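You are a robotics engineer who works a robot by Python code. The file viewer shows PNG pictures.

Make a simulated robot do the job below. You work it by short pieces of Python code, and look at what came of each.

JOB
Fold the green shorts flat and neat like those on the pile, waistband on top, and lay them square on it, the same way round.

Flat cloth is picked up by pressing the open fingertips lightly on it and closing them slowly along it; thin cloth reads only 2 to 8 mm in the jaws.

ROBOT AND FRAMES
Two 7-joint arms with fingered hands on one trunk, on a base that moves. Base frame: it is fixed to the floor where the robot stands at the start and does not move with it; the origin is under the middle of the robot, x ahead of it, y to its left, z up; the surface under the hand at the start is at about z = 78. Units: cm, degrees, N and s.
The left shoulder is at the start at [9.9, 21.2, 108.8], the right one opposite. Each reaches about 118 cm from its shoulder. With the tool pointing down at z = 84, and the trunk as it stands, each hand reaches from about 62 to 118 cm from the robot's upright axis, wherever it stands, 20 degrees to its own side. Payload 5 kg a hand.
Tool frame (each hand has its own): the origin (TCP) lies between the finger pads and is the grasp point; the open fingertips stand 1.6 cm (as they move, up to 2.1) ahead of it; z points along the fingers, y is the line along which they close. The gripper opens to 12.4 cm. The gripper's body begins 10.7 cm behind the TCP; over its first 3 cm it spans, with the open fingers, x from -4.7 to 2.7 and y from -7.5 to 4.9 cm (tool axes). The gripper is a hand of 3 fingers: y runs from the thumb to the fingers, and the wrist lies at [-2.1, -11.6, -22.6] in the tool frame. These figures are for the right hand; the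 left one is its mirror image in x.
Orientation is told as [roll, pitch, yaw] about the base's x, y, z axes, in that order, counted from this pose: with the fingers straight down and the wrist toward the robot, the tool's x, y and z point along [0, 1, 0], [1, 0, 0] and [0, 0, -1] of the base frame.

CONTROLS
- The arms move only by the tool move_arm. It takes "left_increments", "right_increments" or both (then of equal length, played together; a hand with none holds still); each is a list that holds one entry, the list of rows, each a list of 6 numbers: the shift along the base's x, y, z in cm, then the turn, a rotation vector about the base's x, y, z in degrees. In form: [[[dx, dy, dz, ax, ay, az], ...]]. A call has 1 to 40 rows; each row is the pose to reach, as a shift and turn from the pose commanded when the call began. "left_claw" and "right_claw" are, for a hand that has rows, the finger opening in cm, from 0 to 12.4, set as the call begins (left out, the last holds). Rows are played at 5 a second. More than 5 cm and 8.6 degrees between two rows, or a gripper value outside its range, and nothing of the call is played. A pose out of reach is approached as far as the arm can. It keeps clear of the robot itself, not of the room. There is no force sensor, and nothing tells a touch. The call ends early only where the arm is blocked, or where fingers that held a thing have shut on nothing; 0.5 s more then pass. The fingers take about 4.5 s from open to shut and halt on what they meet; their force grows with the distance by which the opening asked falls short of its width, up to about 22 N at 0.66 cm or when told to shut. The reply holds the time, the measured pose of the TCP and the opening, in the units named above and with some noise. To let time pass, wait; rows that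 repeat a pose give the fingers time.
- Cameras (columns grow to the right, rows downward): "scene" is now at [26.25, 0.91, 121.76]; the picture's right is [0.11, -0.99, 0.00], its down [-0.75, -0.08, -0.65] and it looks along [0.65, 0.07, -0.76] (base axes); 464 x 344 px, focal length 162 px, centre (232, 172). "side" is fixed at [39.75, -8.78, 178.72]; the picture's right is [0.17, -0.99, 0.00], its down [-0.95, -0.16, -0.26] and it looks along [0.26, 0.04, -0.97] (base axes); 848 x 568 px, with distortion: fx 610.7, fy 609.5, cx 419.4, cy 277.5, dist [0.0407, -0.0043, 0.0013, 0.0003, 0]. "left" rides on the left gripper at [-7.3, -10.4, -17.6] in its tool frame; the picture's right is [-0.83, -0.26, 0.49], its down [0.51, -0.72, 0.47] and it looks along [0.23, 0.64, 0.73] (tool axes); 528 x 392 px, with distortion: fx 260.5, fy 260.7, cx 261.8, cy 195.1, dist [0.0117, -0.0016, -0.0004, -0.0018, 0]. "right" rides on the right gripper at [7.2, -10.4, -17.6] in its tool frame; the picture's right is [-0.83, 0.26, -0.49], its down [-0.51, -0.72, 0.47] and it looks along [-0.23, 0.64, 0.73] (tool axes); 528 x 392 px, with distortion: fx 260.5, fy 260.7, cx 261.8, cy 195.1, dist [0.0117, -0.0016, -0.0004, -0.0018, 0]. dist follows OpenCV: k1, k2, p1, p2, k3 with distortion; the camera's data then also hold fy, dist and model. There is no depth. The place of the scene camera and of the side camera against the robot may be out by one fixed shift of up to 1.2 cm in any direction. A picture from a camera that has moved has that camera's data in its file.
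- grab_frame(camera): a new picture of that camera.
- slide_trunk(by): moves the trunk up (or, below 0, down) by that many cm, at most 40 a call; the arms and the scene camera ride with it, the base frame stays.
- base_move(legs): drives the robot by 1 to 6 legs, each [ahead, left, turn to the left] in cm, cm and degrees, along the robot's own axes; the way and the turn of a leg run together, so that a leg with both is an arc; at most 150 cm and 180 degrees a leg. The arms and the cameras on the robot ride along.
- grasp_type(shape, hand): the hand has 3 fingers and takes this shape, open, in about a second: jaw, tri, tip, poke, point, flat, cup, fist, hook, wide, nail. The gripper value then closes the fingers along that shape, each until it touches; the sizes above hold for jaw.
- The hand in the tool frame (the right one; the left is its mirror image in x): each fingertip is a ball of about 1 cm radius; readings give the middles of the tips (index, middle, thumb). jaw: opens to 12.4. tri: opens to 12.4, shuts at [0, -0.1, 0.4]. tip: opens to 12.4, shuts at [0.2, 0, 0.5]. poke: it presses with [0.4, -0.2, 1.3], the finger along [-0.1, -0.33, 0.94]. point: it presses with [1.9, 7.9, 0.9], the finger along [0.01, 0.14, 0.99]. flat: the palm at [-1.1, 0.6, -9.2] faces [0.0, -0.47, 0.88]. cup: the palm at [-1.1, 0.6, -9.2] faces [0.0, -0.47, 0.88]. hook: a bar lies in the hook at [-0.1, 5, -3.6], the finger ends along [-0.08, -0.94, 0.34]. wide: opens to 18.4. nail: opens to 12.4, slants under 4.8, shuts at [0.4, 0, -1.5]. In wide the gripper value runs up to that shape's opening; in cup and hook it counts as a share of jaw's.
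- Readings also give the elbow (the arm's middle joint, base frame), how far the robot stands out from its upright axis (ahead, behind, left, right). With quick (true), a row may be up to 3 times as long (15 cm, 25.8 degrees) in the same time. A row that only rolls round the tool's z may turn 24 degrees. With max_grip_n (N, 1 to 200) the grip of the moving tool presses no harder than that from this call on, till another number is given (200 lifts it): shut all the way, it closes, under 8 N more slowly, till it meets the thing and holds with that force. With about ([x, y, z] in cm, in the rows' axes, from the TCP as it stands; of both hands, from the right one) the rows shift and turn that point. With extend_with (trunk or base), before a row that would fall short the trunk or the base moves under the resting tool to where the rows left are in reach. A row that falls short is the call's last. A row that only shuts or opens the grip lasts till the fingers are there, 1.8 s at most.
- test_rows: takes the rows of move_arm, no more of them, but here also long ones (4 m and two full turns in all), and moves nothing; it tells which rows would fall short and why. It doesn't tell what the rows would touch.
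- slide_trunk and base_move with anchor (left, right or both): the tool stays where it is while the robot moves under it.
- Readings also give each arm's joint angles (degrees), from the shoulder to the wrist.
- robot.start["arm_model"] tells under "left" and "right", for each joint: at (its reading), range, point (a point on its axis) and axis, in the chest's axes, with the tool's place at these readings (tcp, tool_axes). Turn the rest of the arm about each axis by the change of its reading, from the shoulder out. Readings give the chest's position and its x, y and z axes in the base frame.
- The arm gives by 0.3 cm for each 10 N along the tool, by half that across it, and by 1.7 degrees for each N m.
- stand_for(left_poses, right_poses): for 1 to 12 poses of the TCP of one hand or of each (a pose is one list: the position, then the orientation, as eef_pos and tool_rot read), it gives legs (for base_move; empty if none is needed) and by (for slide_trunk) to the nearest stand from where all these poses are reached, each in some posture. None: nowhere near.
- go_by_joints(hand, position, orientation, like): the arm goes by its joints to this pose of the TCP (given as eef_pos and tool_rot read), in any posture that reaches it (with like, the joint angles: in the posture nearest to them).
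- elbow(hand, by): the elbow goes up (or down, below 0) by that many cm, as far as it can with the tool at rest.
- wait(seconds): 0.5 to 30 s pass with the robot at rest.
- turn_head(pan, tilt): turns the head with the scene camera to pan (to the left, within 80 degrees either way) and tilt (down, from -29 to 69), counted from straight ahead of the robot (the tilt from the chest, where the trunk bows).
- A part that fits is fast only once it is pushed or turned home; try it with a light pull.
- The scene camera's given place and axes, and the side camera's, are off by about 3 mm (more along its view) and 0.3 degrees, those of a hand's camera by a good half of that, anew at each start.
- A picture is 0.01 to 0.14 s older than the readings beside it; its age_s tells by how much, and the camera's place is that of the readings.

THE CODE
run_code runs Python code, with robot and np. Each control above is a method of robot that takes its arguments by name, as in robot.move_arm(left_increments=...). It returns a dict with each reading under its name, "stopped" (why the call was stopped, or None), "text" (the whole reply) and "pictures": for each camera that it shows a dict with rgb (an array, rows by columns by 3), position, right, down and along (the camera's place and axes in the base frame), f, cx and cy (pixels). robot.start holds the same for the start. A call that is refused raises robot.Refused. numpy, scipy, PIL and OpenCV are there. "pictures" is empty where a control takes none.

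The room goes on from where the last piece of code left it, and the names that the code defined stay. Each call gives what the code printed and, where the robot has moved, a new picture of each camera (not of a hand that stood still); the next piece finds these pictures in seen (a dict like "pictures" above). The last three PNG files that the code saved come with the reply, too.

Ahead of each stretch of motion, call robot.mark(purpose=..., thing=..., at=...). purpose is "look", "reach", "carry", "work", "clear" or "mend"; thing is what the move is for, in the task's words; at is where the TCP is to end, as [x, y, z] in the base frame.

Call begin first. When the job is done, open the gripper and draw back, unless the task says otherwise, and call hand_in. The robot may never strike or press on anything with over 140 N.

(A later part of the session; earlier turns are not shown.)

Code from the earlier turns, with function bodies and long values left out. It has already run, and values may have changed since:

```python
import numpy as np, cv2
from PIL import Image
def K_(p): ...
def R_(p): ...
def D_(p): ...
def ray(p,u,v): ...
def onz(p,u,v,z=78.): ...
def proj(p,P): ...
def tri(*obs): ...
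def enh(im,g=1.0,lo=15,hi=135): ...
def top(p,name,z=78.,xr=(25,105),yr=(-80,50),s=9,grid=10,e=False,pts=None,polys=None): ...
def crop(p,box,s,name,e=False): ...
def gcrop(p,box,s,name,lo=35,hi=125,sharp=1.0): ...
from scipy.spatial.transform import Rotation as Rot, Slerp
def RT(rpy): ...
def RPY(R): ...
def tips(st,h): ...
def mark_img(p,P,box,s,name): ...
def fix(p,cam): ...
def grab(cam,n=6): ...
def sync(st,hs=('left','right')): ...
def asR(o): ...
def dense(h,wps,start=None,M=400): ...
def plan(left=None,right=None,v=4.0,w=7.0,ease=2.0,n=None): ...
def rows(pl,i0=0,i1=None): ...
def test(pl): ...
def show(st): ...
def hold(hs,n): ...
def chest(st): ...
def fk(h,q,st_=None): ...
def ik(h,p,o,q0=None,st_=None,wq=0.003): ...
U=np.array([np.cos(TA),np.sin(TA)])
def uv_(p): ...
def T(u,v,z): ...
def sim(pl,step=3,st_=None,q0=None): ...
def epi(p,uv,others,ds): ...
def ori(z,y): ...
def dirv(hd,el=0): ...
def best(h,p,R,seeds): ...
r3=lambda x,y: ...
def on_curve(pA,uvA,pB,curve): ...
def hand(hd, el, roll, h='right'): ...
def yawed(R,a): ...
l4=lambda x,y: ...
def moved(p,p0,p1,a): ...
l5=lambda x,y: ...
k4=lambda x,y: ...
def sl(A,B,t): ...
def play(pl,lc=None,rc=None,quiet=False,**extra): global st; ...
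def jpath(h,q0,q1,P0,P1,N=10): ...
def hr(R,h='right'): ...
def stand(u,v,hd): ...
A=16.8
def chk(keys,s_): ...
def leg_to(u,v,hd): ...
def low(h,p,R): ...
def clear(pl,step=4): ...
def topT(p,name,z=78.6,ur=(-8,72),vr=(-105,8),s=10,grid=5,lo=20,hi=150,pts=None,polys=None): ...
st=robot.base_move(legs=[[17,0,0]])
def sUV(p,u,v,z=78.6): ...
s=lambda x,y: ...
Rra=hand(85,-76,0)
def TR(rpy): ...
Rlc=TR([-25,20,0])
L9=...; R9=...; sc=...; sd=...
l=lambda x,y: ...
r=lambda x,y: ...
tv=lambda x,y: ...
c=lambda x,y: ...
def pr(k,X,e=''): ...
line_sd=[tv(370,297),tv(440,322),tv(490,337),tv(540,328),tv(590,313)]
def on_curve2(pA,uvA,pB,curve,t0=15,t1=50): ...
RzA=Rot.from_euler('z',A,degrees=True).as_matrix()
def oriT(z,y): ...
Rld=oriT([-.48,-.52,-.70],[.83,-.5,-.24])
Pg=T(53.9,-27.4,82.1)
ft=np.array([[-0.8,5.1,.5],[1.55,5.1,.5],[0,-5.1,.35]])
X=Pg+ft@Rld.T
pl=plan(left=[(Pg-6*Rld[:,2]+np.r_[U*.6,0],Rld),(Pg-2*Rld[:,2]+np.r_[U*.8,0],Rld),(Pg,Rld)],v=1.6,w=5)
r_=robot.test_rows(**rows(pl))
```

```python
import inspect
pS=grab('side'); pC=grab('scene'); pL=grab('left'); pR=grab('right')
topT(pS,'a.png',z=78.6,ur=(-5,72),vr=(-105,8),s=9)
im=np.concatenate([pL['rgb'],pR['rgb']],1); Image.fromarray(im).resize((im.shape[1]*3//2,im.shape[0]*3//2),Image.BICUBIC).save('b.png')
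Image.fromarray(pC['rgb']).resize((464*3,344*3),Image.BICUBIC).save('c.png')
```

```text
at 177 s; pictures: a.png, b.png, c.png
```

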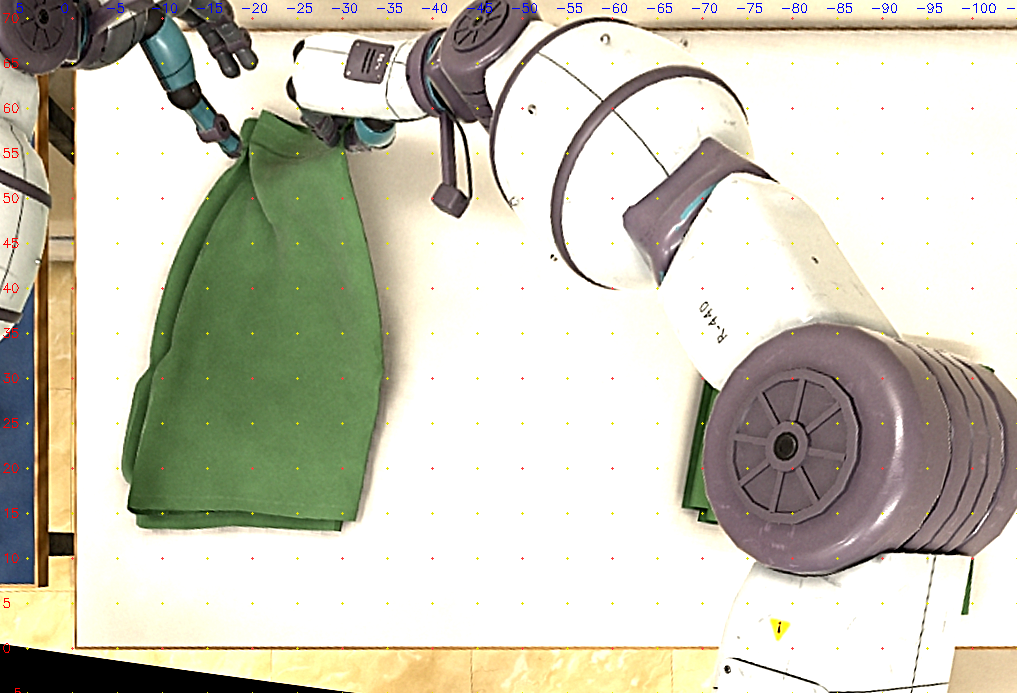

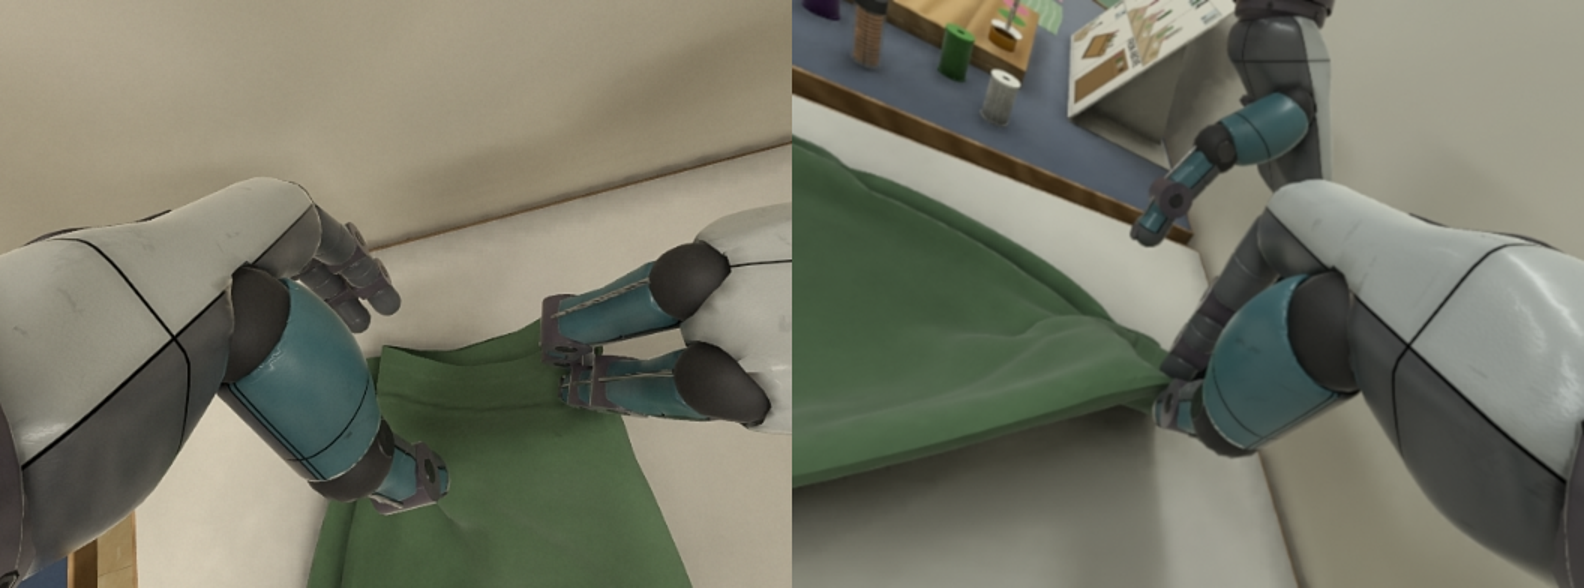

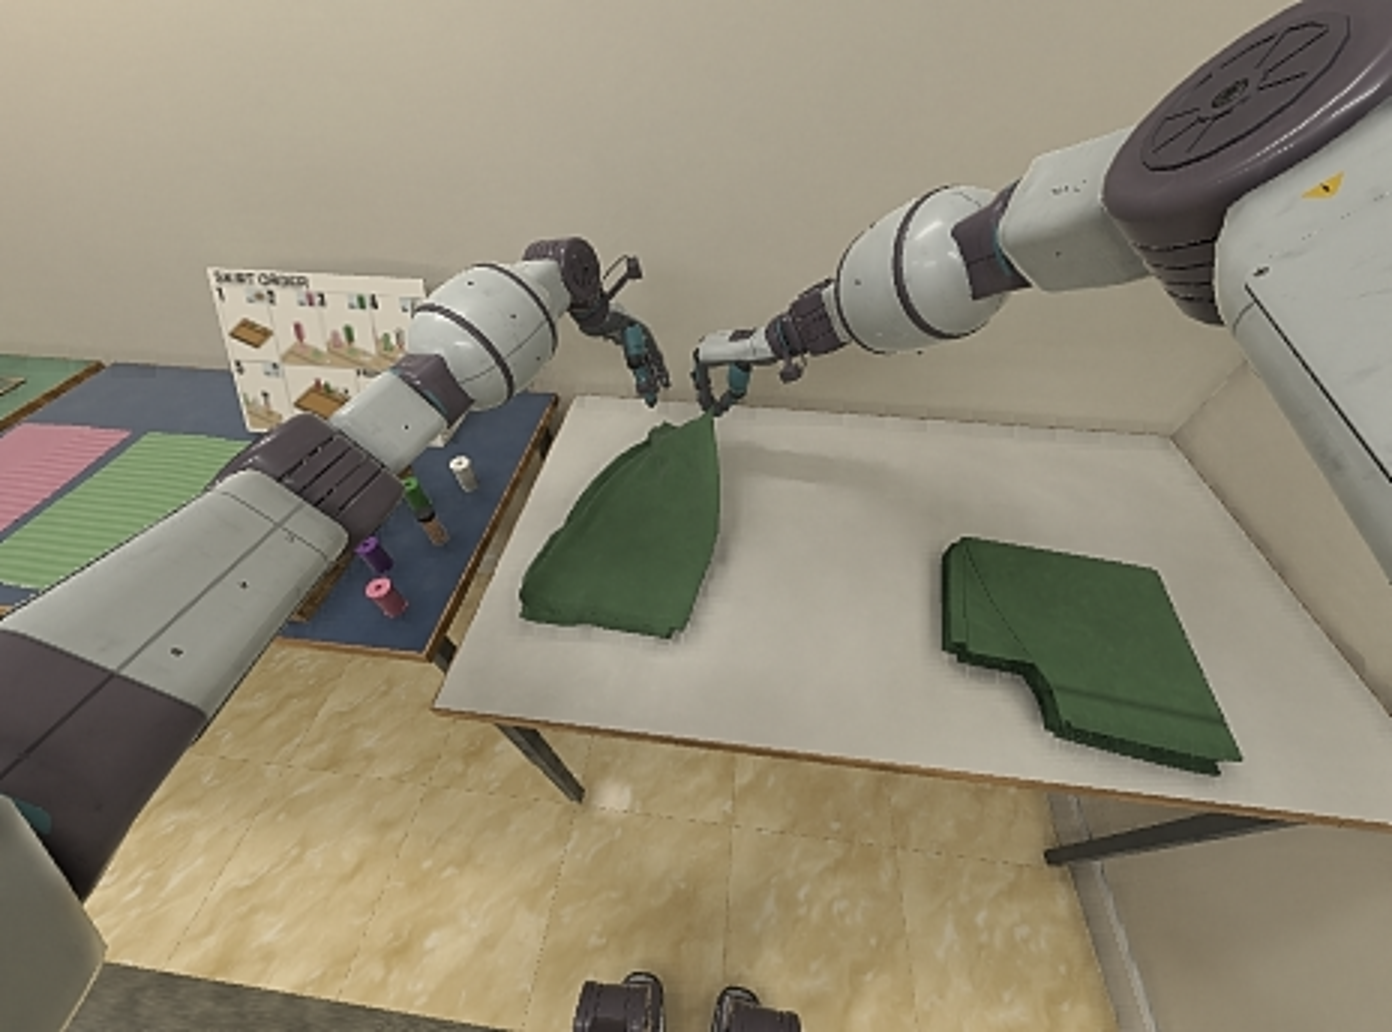

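```python
Rld=oriT([-.48,-.52,-.70],[.83,-.5,-.24]); Pg=T(53.9,-27.4,82.1)
pl=plan(left=[(T(54.9,-23.4,86.6),Rld),(T(54.5,-26.4,83.0),Rld),(Pg,Rld)],v=2.5,w=7)
test(pl); sim(pl,2)
```

```text
9 rows: left hand would fall short: row 6, 7, 8, 9 (row 6: the arm is stretched; short by 1.0 cm and 2.0 degrees; the last pose is in reach with the trunk moved by -5.0 cm; with extend_with the robot looks for a place from which the rows are in reach)
left fingertips at the last pose, as now bent (base frame): [[80.9, 17.7, 81.1], [81.0, 19.4, 79.6], [71.0, 20.8, 83.0]]
left 0 [75. 26. 90.] [-26.  20.  15.] q [ 85.  25. -51.  55.  69. -71.  28.] err 0.0 0.0 elb [ 24.  35. 110.] wr [ 68.  36. 113.]
left 2 [76. 26. 89.] [-34.  18.   3.] q [ 86.  22. -48.  45.  80. -71.  11.] err 0.0 0.0 elb [ 25.  34. 110.] wr [ 69.  40. 110.]
left 4 [76. 24. 87.] [-42.  14. -10.] q [ 89.  14. -43.  23.  88. -75. -14.] err 0.0 0.0 elb [ 30.  28. 113.] wr [ 71.  42. 105.]
left 6 [76. 22. 84.] [-44.  13. -13.] q [ 92.   8. -41.  10.  90. -74. -25.] err 0.4 0.8 elb [ 32.  24. 114.] wr [ 72.  40. 101.]
left 8 [76. 20. 82.] [-44.  13. -13.] q [ 90.   7. -41.  10.  89. -73. -25.] err 0.2 0.4 elb [ 32.  23. 113.] wr [72. 38. 99.]
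at 177 s; pictures: scene, side
```

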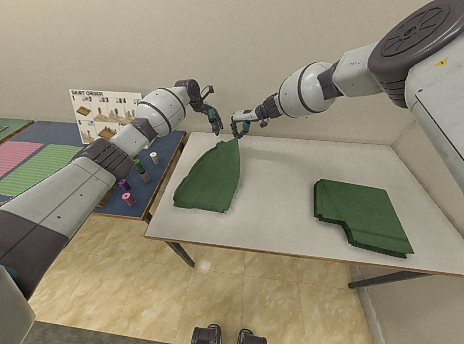

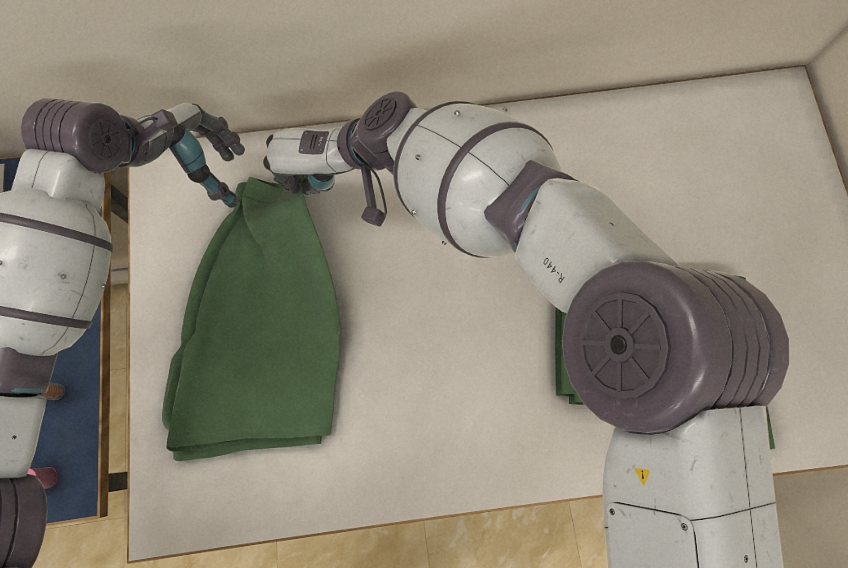

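```python
for z_,y_ in [([-.42,-.52,-.74],[.85,-.5,-.15]),([-.38,-.52,-.765],[.85,-.52,-.07]),([-.44,-.42,-.79],[.83,-.52,-.19]),([-.45,-.35,-.82],[.80,-.56,-.2])]:
    R_=oriT(z_,y_); print((RzA.T@R_).T.round(2).tolist())
    pl=plan(left=[(T(54.9,-23.4,86.6),R_),(T(54.5,-26.4,83.0),R_),(Pg,R_)],v=2.5,w=7)
    test(pl); print(best('left',Pg,R_,[st['left_joint angles']]))
    tp=Pg+np.array(st['left_fingertips'])@R_.T
    print([np.r_[uv_(x),x[2]].round(1).tolist() for x in tp])
```

```text
[[0.29, 0.7, -0.66], [0.86, -0.49, -0.14], [-0.42, -0.52, -0.74]]
10 rows: every row is in reach
left fingertips at the last pose, as now bent (base frame): [[81.0, 17.7, 81.5], [81.2, 19.4, 80.0], [71.0, 20.8, 82.6]]
q[84, 11, -37, 25, 85, -71, -21] elb[29, 26, 109] wr[71, 38, 99]
[[58.0, -30.8, 81.6], [58.6, -29.2, 80.1], [49.2, -25.0, 82.6]]
[[0.36, 0.68, -0.64], [0.85, -0.52, -0.07], [-0.38, -0.52, -0.76]]
10 rows: every row is in reach
left fingertips at the last pose, as now bent (base frame): [[80.9, 17.6, 81.9], [81.3, 19.3, 80.4], [71.0, 20.9, 82.2]]
q[82, 13, -36, 29, 86, -70, -24] elb[28, 27, 107] wr[70, 38, 99]
[[57.9, -30.9, 81.9], [58.7, -29.4, 80.5], [49.2, -24.8, 82.2]]
[[0.33, 0.74, -0.58], [0.83, -0.52, -0.19], [-0.44, -0.42, -0.79]]
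10 rows: every row is in reach
left fingertips at the last pose, as now bent (base frame): [[80.8, 17.5, 81.2], [81.1, 19.4, 79.8], [71.0, 21.0, 82.8]]
q[86, 10, -40, 24, 82, -72, -21] elb[30, 25, 110] wr[72, 36, 101]
[[57.8, -31.0, 81.2], [58.5, -29.2, 79.9], [49.3, -24.8, 82.8]]
[[0.39, 0.75, -0.53], [0.8, -0.56, -0.2], [-0.45, -0.35, -0.82]]
10 rows: every row is in reach
left fingertips at the last pose, as now bent (base frame): [[80.7, 17.3, 81.1], [81.1, 19.2, 79.8], [71.1, 21.3, 82.9]]
q[88, 9, -42, 20, 81, -73, -25] elb[31, 24, 111] wr[73, 36, 102]
[[57.6, -31.1, 81.1], [58.4, -29.4, 79.9], [49.5, -24.6, 82.9]]
at 177 s; pictures: scene, side
```

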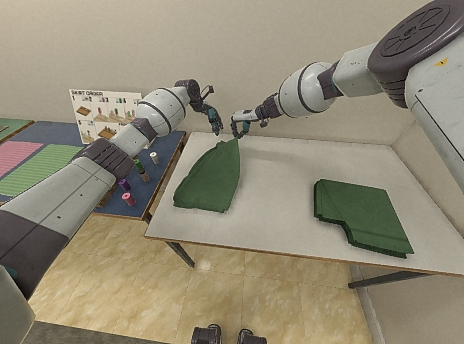

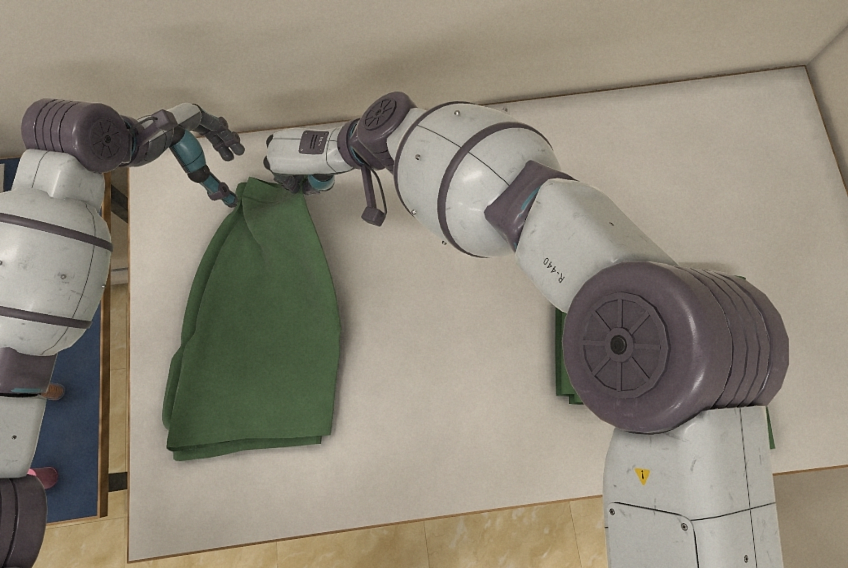

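```python
Rld=oriT([-.43,-.51,-.745],[.845,-.5,-.16]); Pg=T(53.9,-27.4,82.0)
robot.mark(purpose='reach',thing='waistband of the green shorts',at=Pg.tolist())
pl=plan(left=[(T(54.9,-24.2,85.6),Rld)],v=2.5,w=7)
test(pl)
play(pl,lc=8.2)
pS=grab('side'); pC=grab('scene'); pL=grab('left'); pR=grab('right')
print([np.r_[uv_(x),x[2]].round(1).tolist() for x in tips(st,'left')])
gcrop(pS,(170,110,370,290),5,'a.png',lo=20,hi=170)
im=np.concatenate([pL['rgb'],pR['rgb']],1); Image.fromarray(im).resize((im.shape[1]*3//2,im.shape[0]*3//2),Image.BICUBIC).save('b.png')
gcrop(pC,(190,100,270,180),10,'c.png',lo=20,hi=170)
```

```text
7 rows: every row is in reach
left fingertips at the last pose, as now bent (base frame): [[81.0, 21.0, 84.9], [81.2, 22.8, 83.4], [71.0, 24.2, 86.2]]
["left joints allow a turn about the tool's z of: [0.0, -80.0]"]
t 179.2 stopped: None
left [76.22, 23.14, 85.59] [-41.3, 8.7, -13.3] gap 8.08 q [88.5, 11.9, -37.8, 20.0, 86.7, -74.0, -23.1] elb [30.3, 26.9, 112.01]
right [75.31, 16.05, 90.74] [-0.1, -14.0, 84.9] gap 0.0 q [123.8, 9.7, -146.2, 61.7, -150.6, -29.0, -99.5] elb [49.5, -25.99, 134.9]
[[58.9, -27.5, 85.0], [59.6, -25.9, 83.5], [50.4, -21.8, 86.2]]
at 180 s; pictures: scene, left, side, a.png, b.png, c.png
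```

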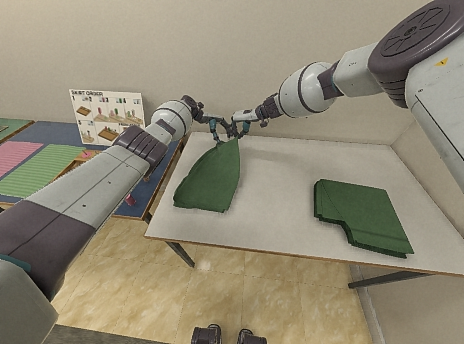

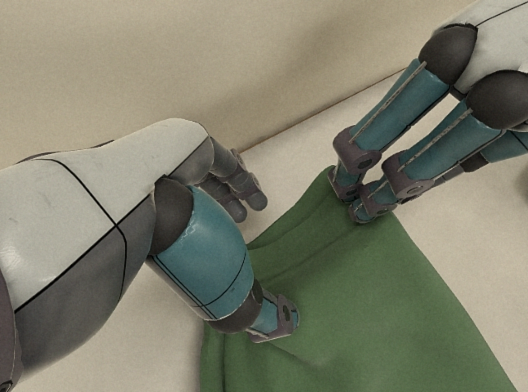

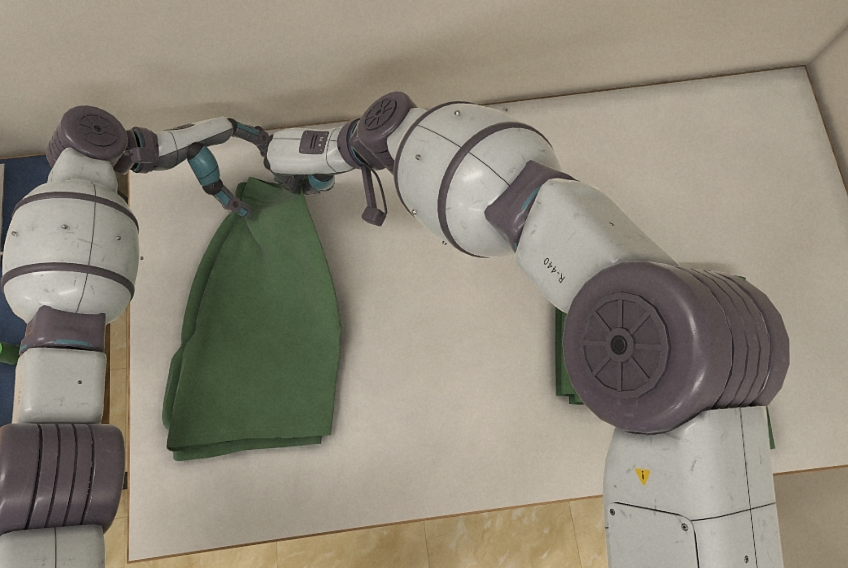

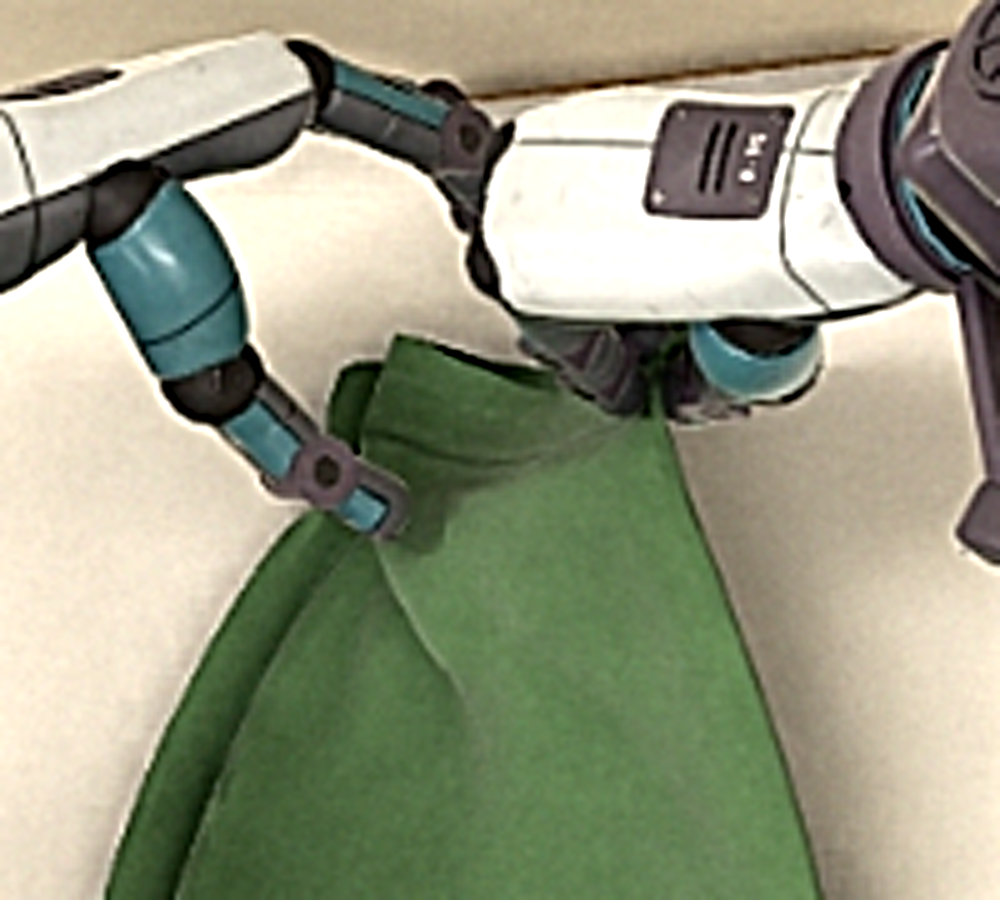

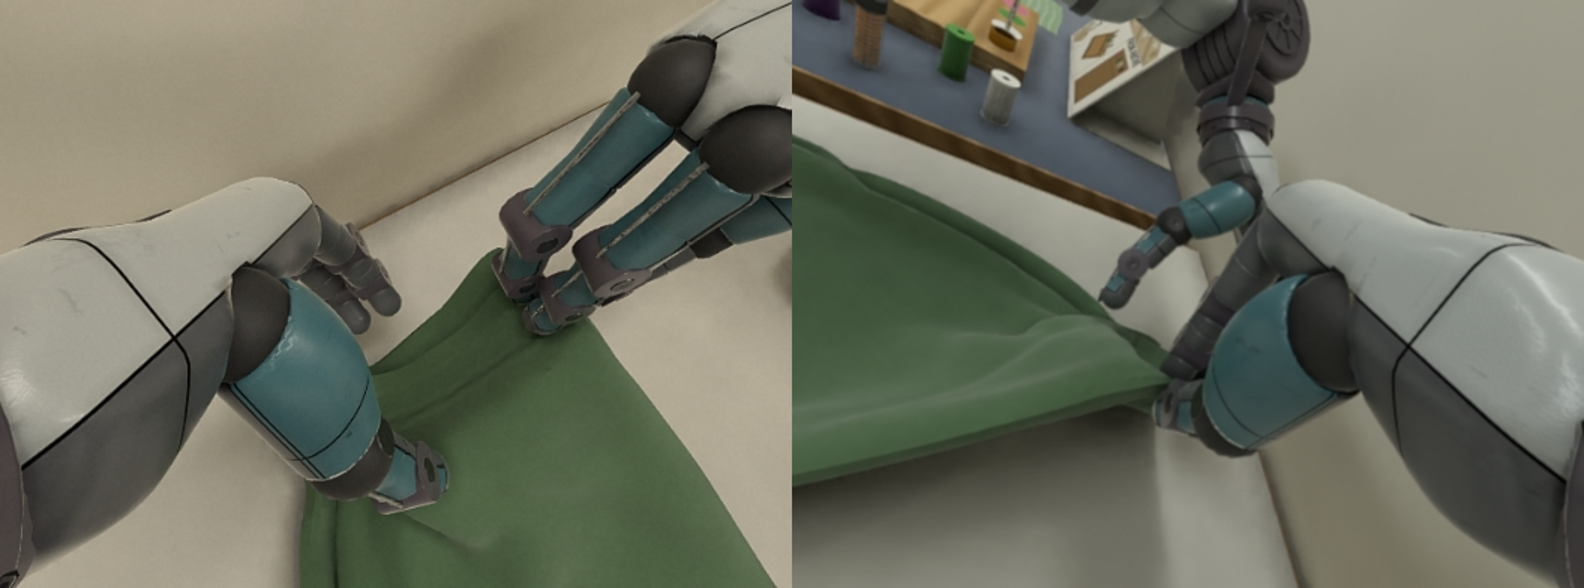

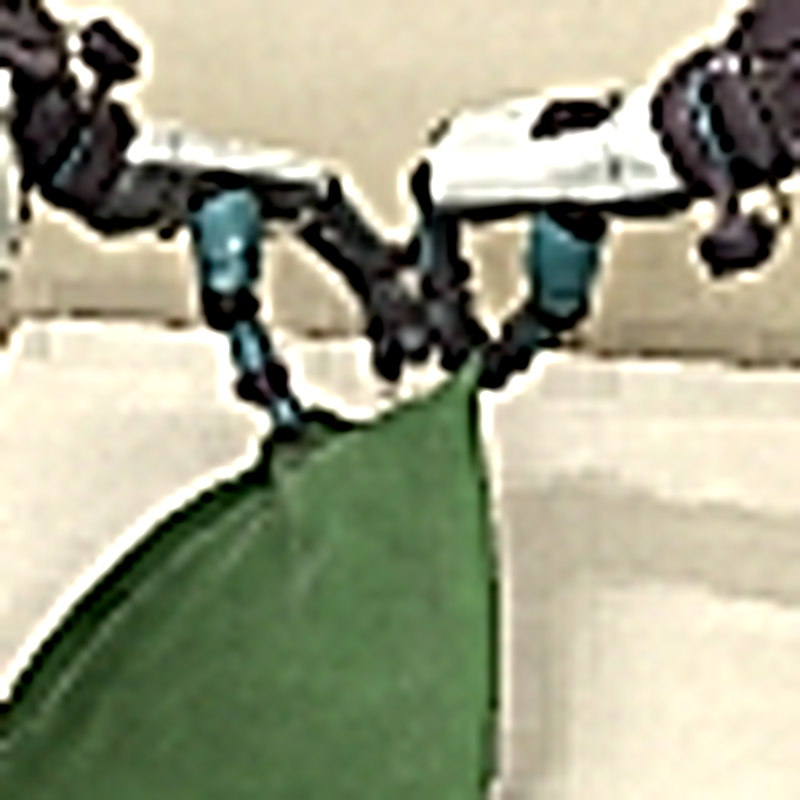

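```python
pl=plan(left=[(T(54.5,-26.5,82.8),Rld),(Pg,Rld)],v=1.6,w=7)
test(pl)
play(pl,lc=8.2)
pS=grab('side'); pC=grab('scene'); pL=grab('left'); pR=grab('right')
print([np.r_[uv_(x),x[2]].round(1).tolist() for x in tips(st,'left')])
gcrop(pS,(170,110,370,290),5,'a.png',lo=20,hi=170)
gcrop(pL,(150,110,420,380),4,'b.png',lo=10,hi=170)
gcrop(pR,(130,110,400,380),4,'c.png',lo=10,hi=170)
```

```text
6 rows: every row is in reach
left fingertips at the last pose, as now bent (base frame): [[80.9, 17.7, 81.4], [81.0, 19.4, 79.9], [71.1, 20.8, 82.5]]
["left joints allow a turn about the tool's z of: [0.0, -80.0]"]
t 181.8 stopped: None
left [76.18, 19.83, 82.02] [-41.2, 8.9, -13.2] gap 8.08 q [85.4, 10.5, -37.6, 22.1, 85.6, -71.1, -22.2] elb [29.9, 25.51, 109.5]
right [75.33, 15.98, 90.67] [0.0, -14.0, 84.9] gap 0.0 q [123.7, 9.7, -146.2, 61.8, -150.6, -29.0, -99.6] elb [49.5, -25.99, 134.9]
[[57.9, -30.7, 81.4], [58.6, -29.1, 79.9], [49.4, -24.9, 82.6]]
at 182 s; pictures: scene, left, side, a.png, b.png, c.png
```

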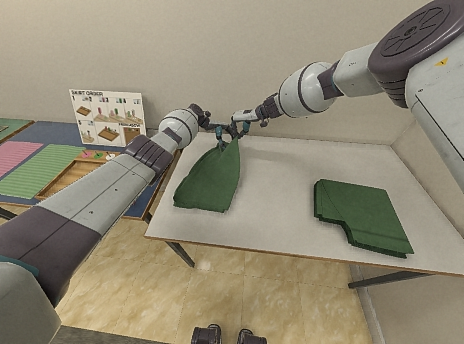

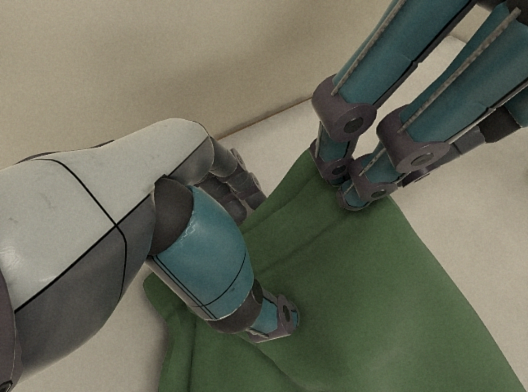

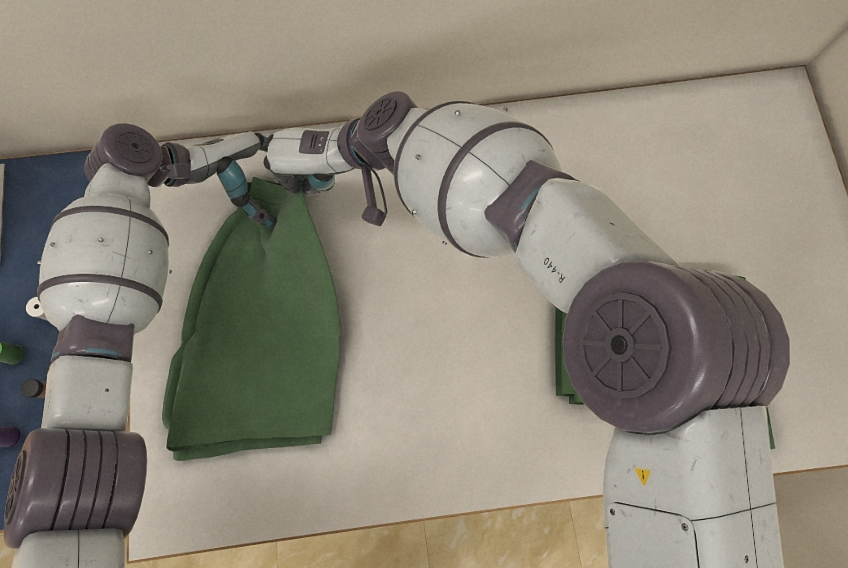

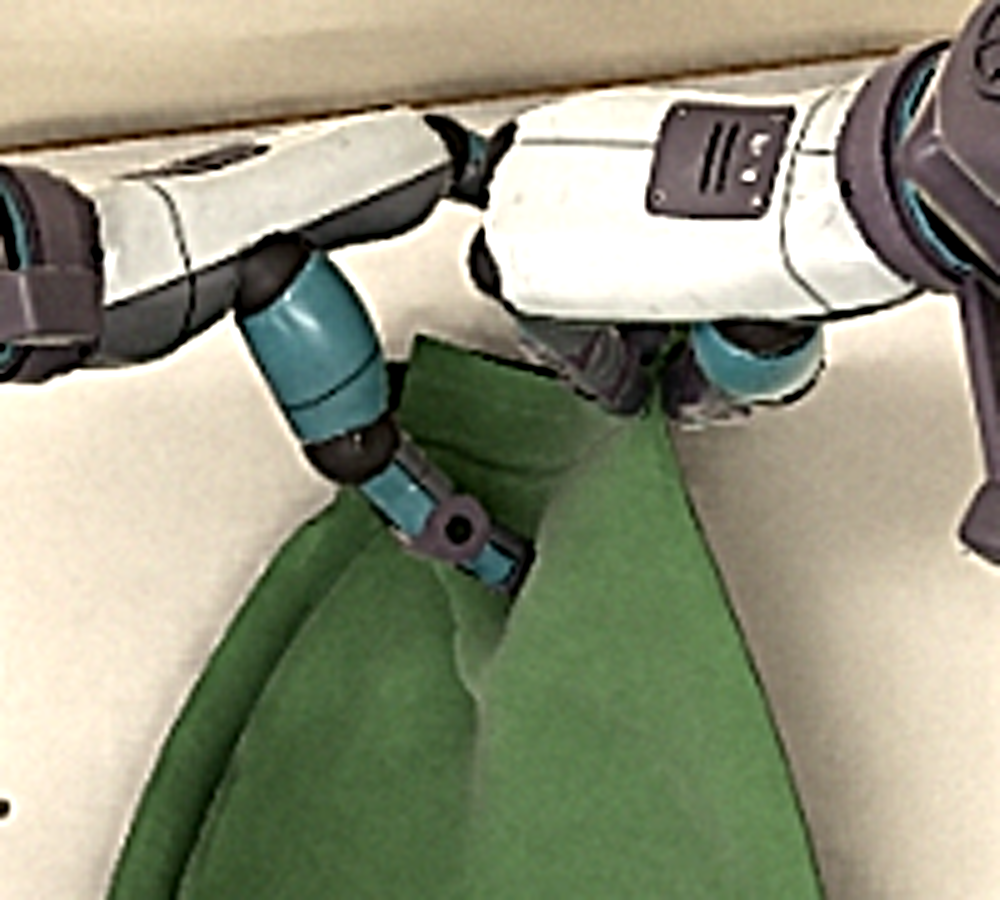

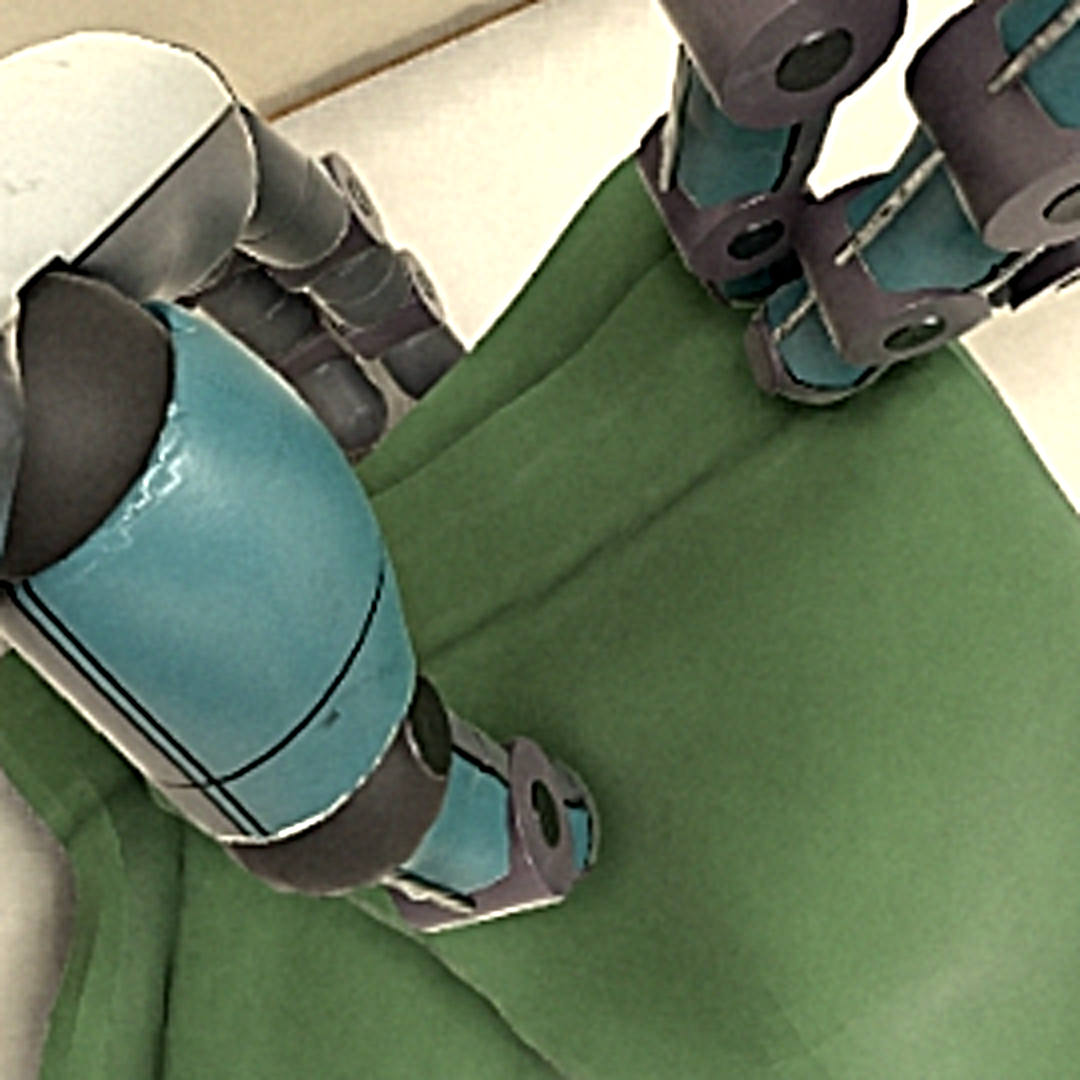

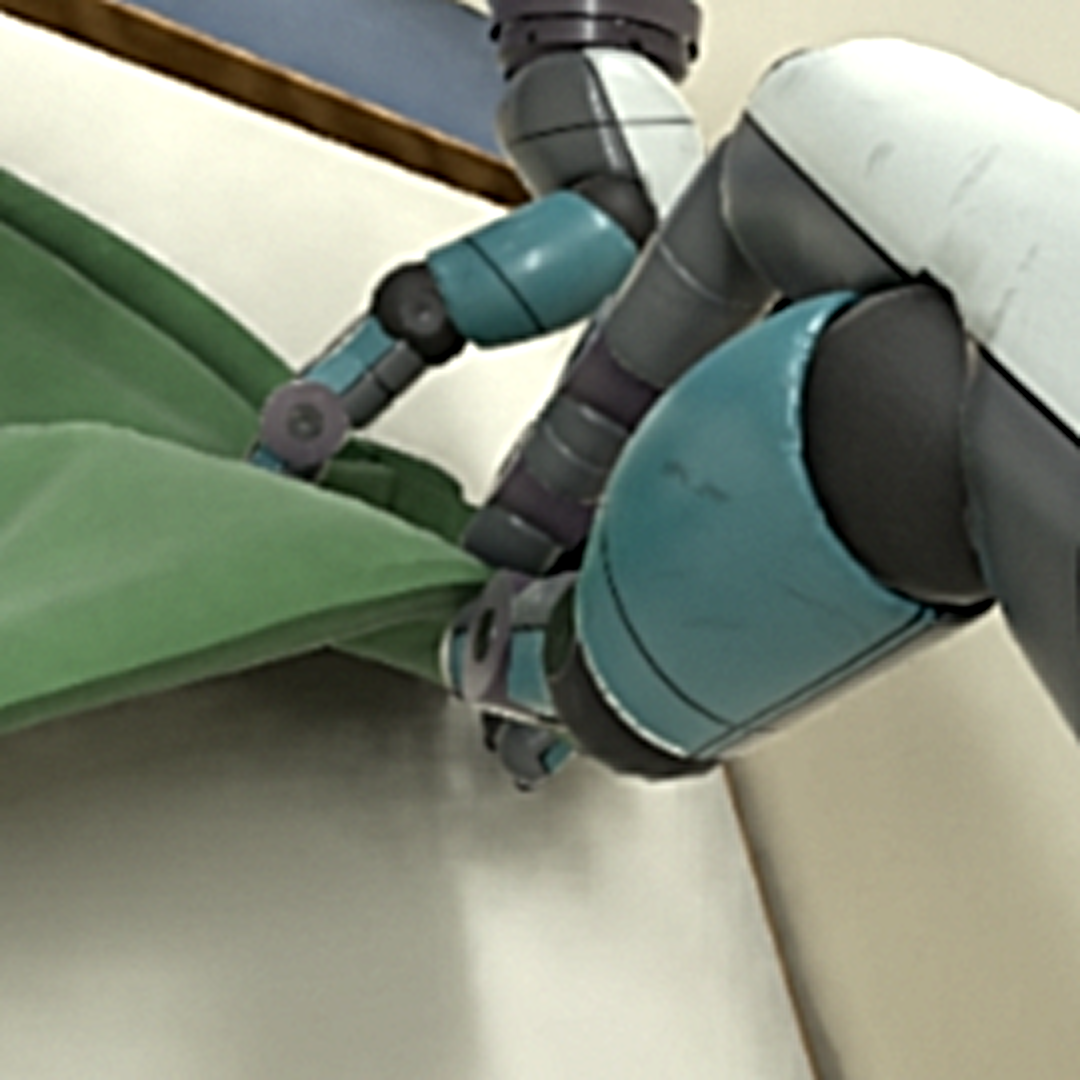

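```python
pl=plan(left=[(T(53.6,-27.3,82.1),Rld)],n=5)
play(pl,lc=4.3)
pS=grab('side'); pL=grab('left'); pR=grab('right')
print([np.r_[uv_(x),x[2]].round(1).tolist() for x in tips(st,'left')])
gcrop(pS,(170,110,370,290),5,'a.png',lo=20,hi=170)
gcrop(pL,(150,110,420,380),4,'b.png',lo=10,hi=170)
gcrop(pR,(130,110,400,380),4,'c.png',lo=10,hi=170)
```

```text
["left joints allow a turn about the tool's z of: [0.0, -80.0]"]
t 184.3 stopped: None
left [75.79, 19.83, 82.07] [-41.2, 8.9, -13.2] gap 2.52 q [84.1, 11.7, -37.7, 25.5, 85.4, -71.2, -20.5] elb [28.99, 26.31, 108.58]
right [75.32, 15.99, 90.67] [0.0, -14.0, 84.9] gap 0.0 q [123.7, 9.7, -146.2, 61.8, -150.6, -29.0, -99.6] elb [49.5, -25.99, 134.9]
[[55.0, -29.1, 81.9], [55.7, -27.5, 80.4], [51.5, -26.3, 82.2]]
at 184 s; pictures: scene, left, side, a.png, b.png, c.png
```

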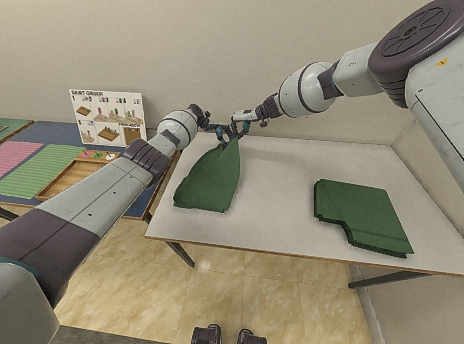

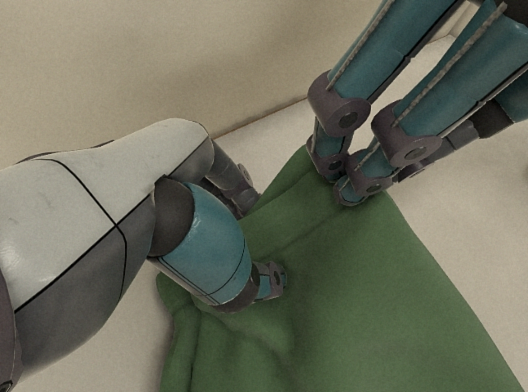

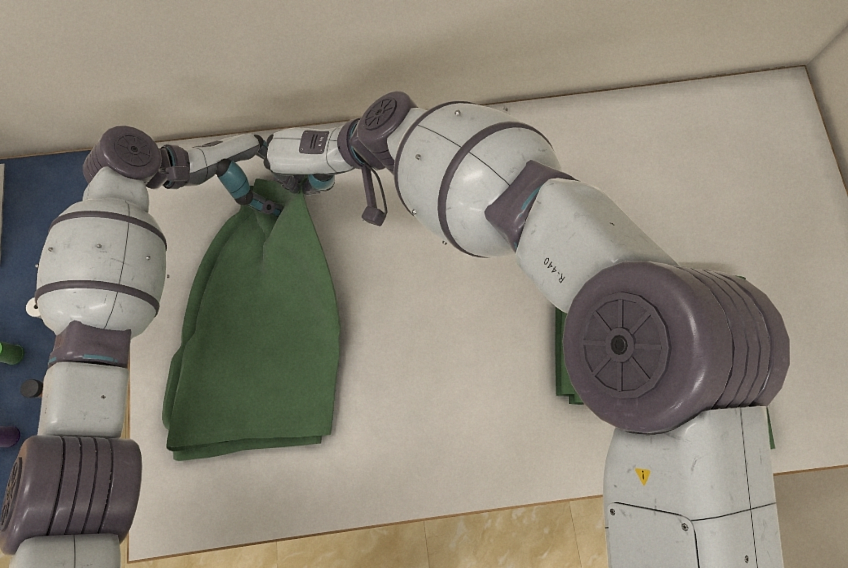

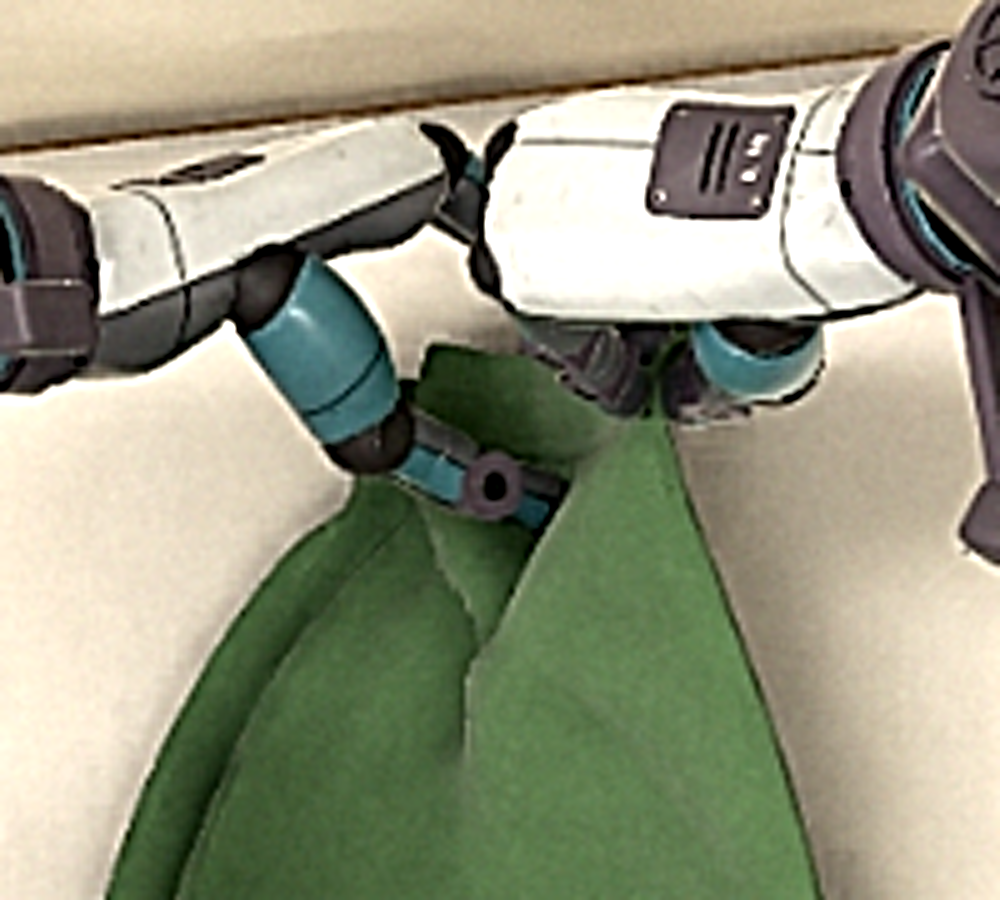

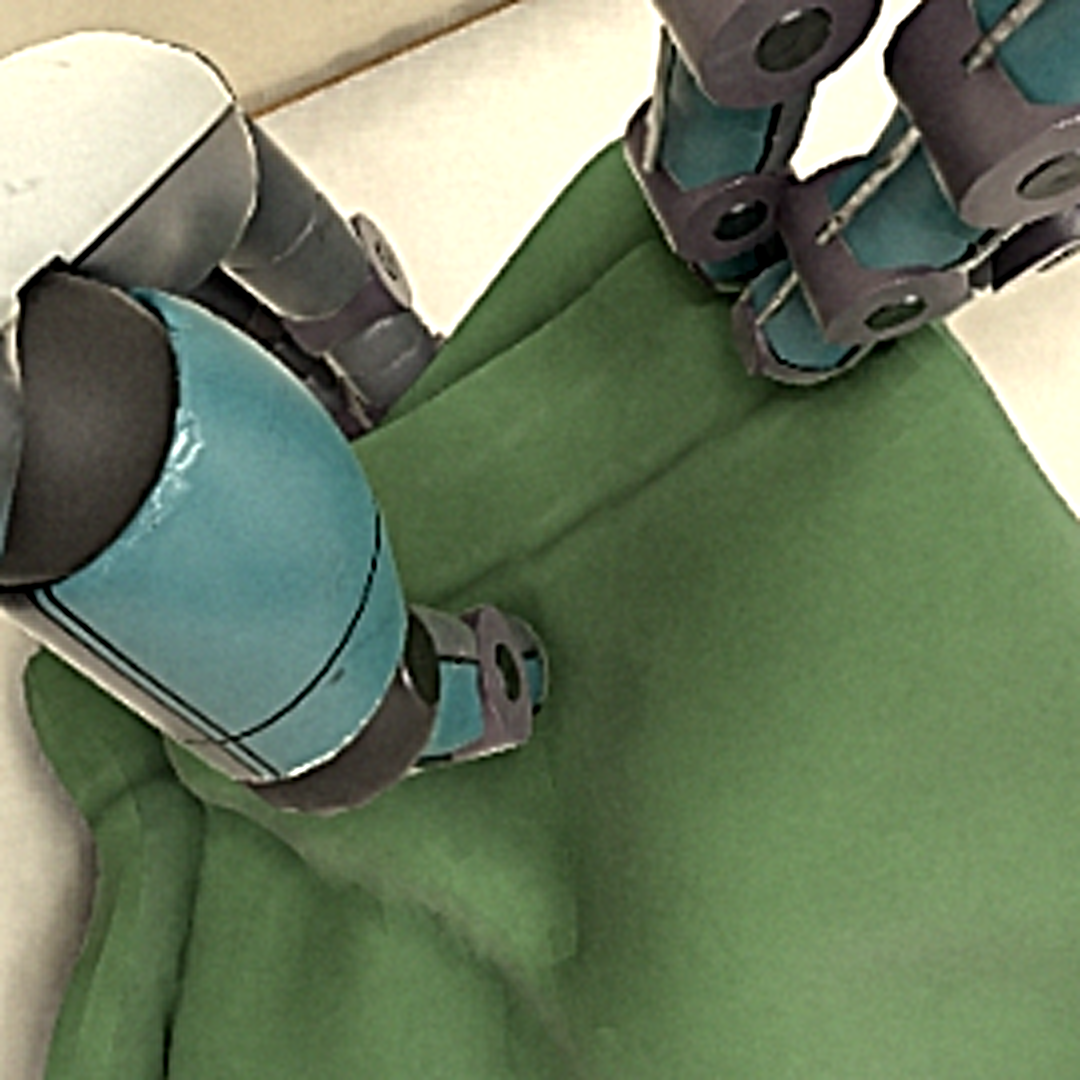

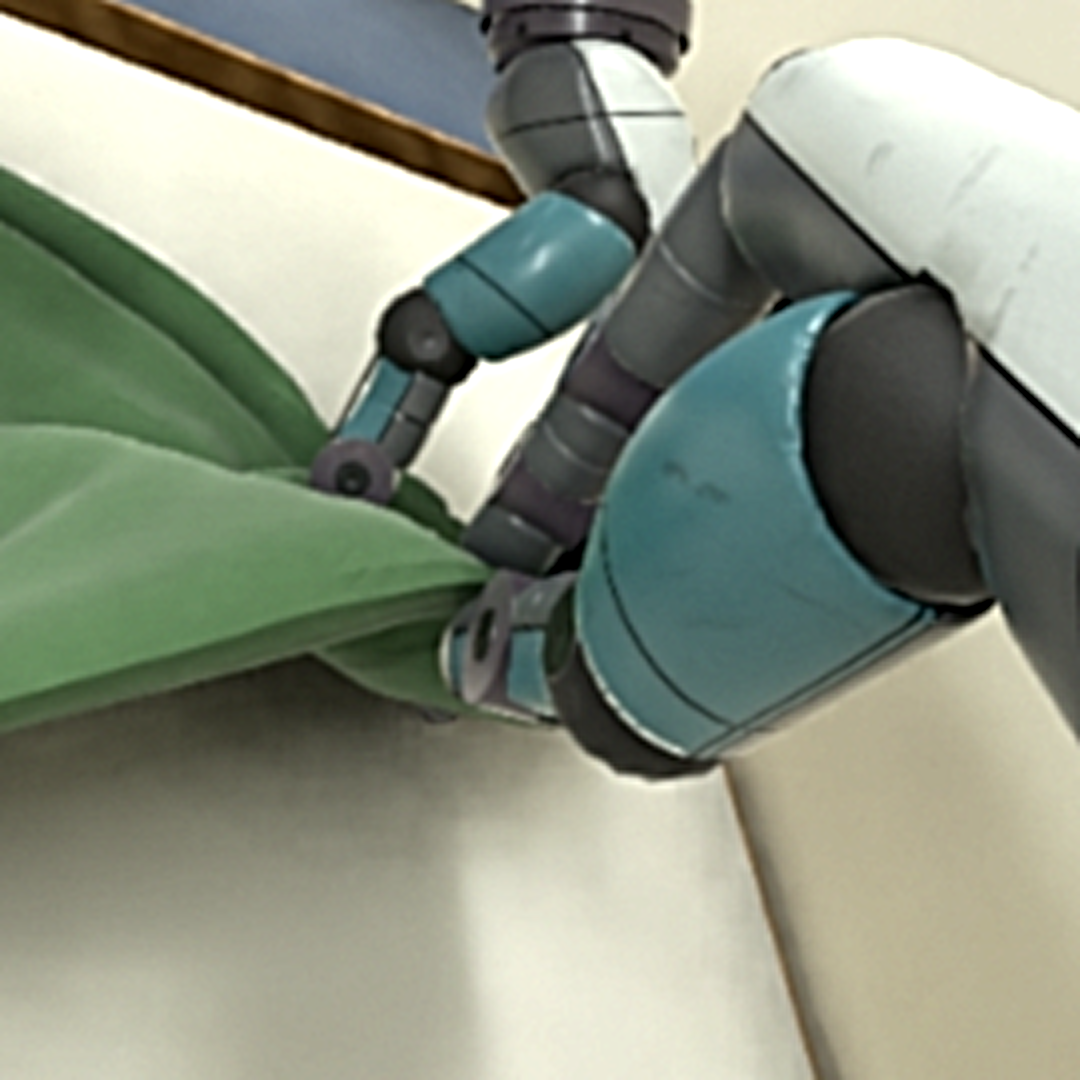

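```python
def marked(p,box,s,name,pts,lo=10,hi=150,rad=1.0):
    gcrop(p,box,s,name,lo=lo,hi=hi); im=np.array(Image.open(name))
    for X in pts:
        q=proj(p,np.array([X]))[0]; d=(X-np.array(p['position']))@np.array(p['along'])
        cv2.circle(im,(int((q[0]+.5-box[0])*s),int((q[1]+.5-box[1])*s)),max(2,int(rad*p['f']/d*s)),(255,0,255),1)
    Image.fromarray(im).save(name)
print(np.r_[uv_(pR['position']),pR['position'][2]])
marked(pR,(180,220,320,320),8,'c.png',tips(st,'left'),lo=10,hi=120)
marked(pL,(200,150,340,320),6,'b.png',tips(st,'left'),lo=10,hi=120)
```

```text
[ 40.02578019 -41.35372075 105.29      ]
Traceback (most recent call last):
  File "code87", line 9, in <module>
    marked(pR,(180,220,320,320),8,'c.png',tips(st,'left'),lo=10,hi=120)
    ~~~~~~^^^^^^^^^^^^^^^^^^^^^^^^^^^^^^^^^^^^^^^^^^^^^^^^^^^^^^^^^^^^^
  File "code87", line 5, in marked
    q=proj(p,np.array([X]))[0]; d=(X-np.array(p['position']))@np.array(p['along'])
      ~~~~^^^^^^^^^^^^^^^^^
  File "code2", line 11, in proj
    P=np.atleast_2d(np.array(P,float)); c=(P-p['position'])@R_(p).T
                                                            ~~^^^
TypeError: 'numpy.ndarray' object is not callable
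at 184 s; pictures: c.png
```

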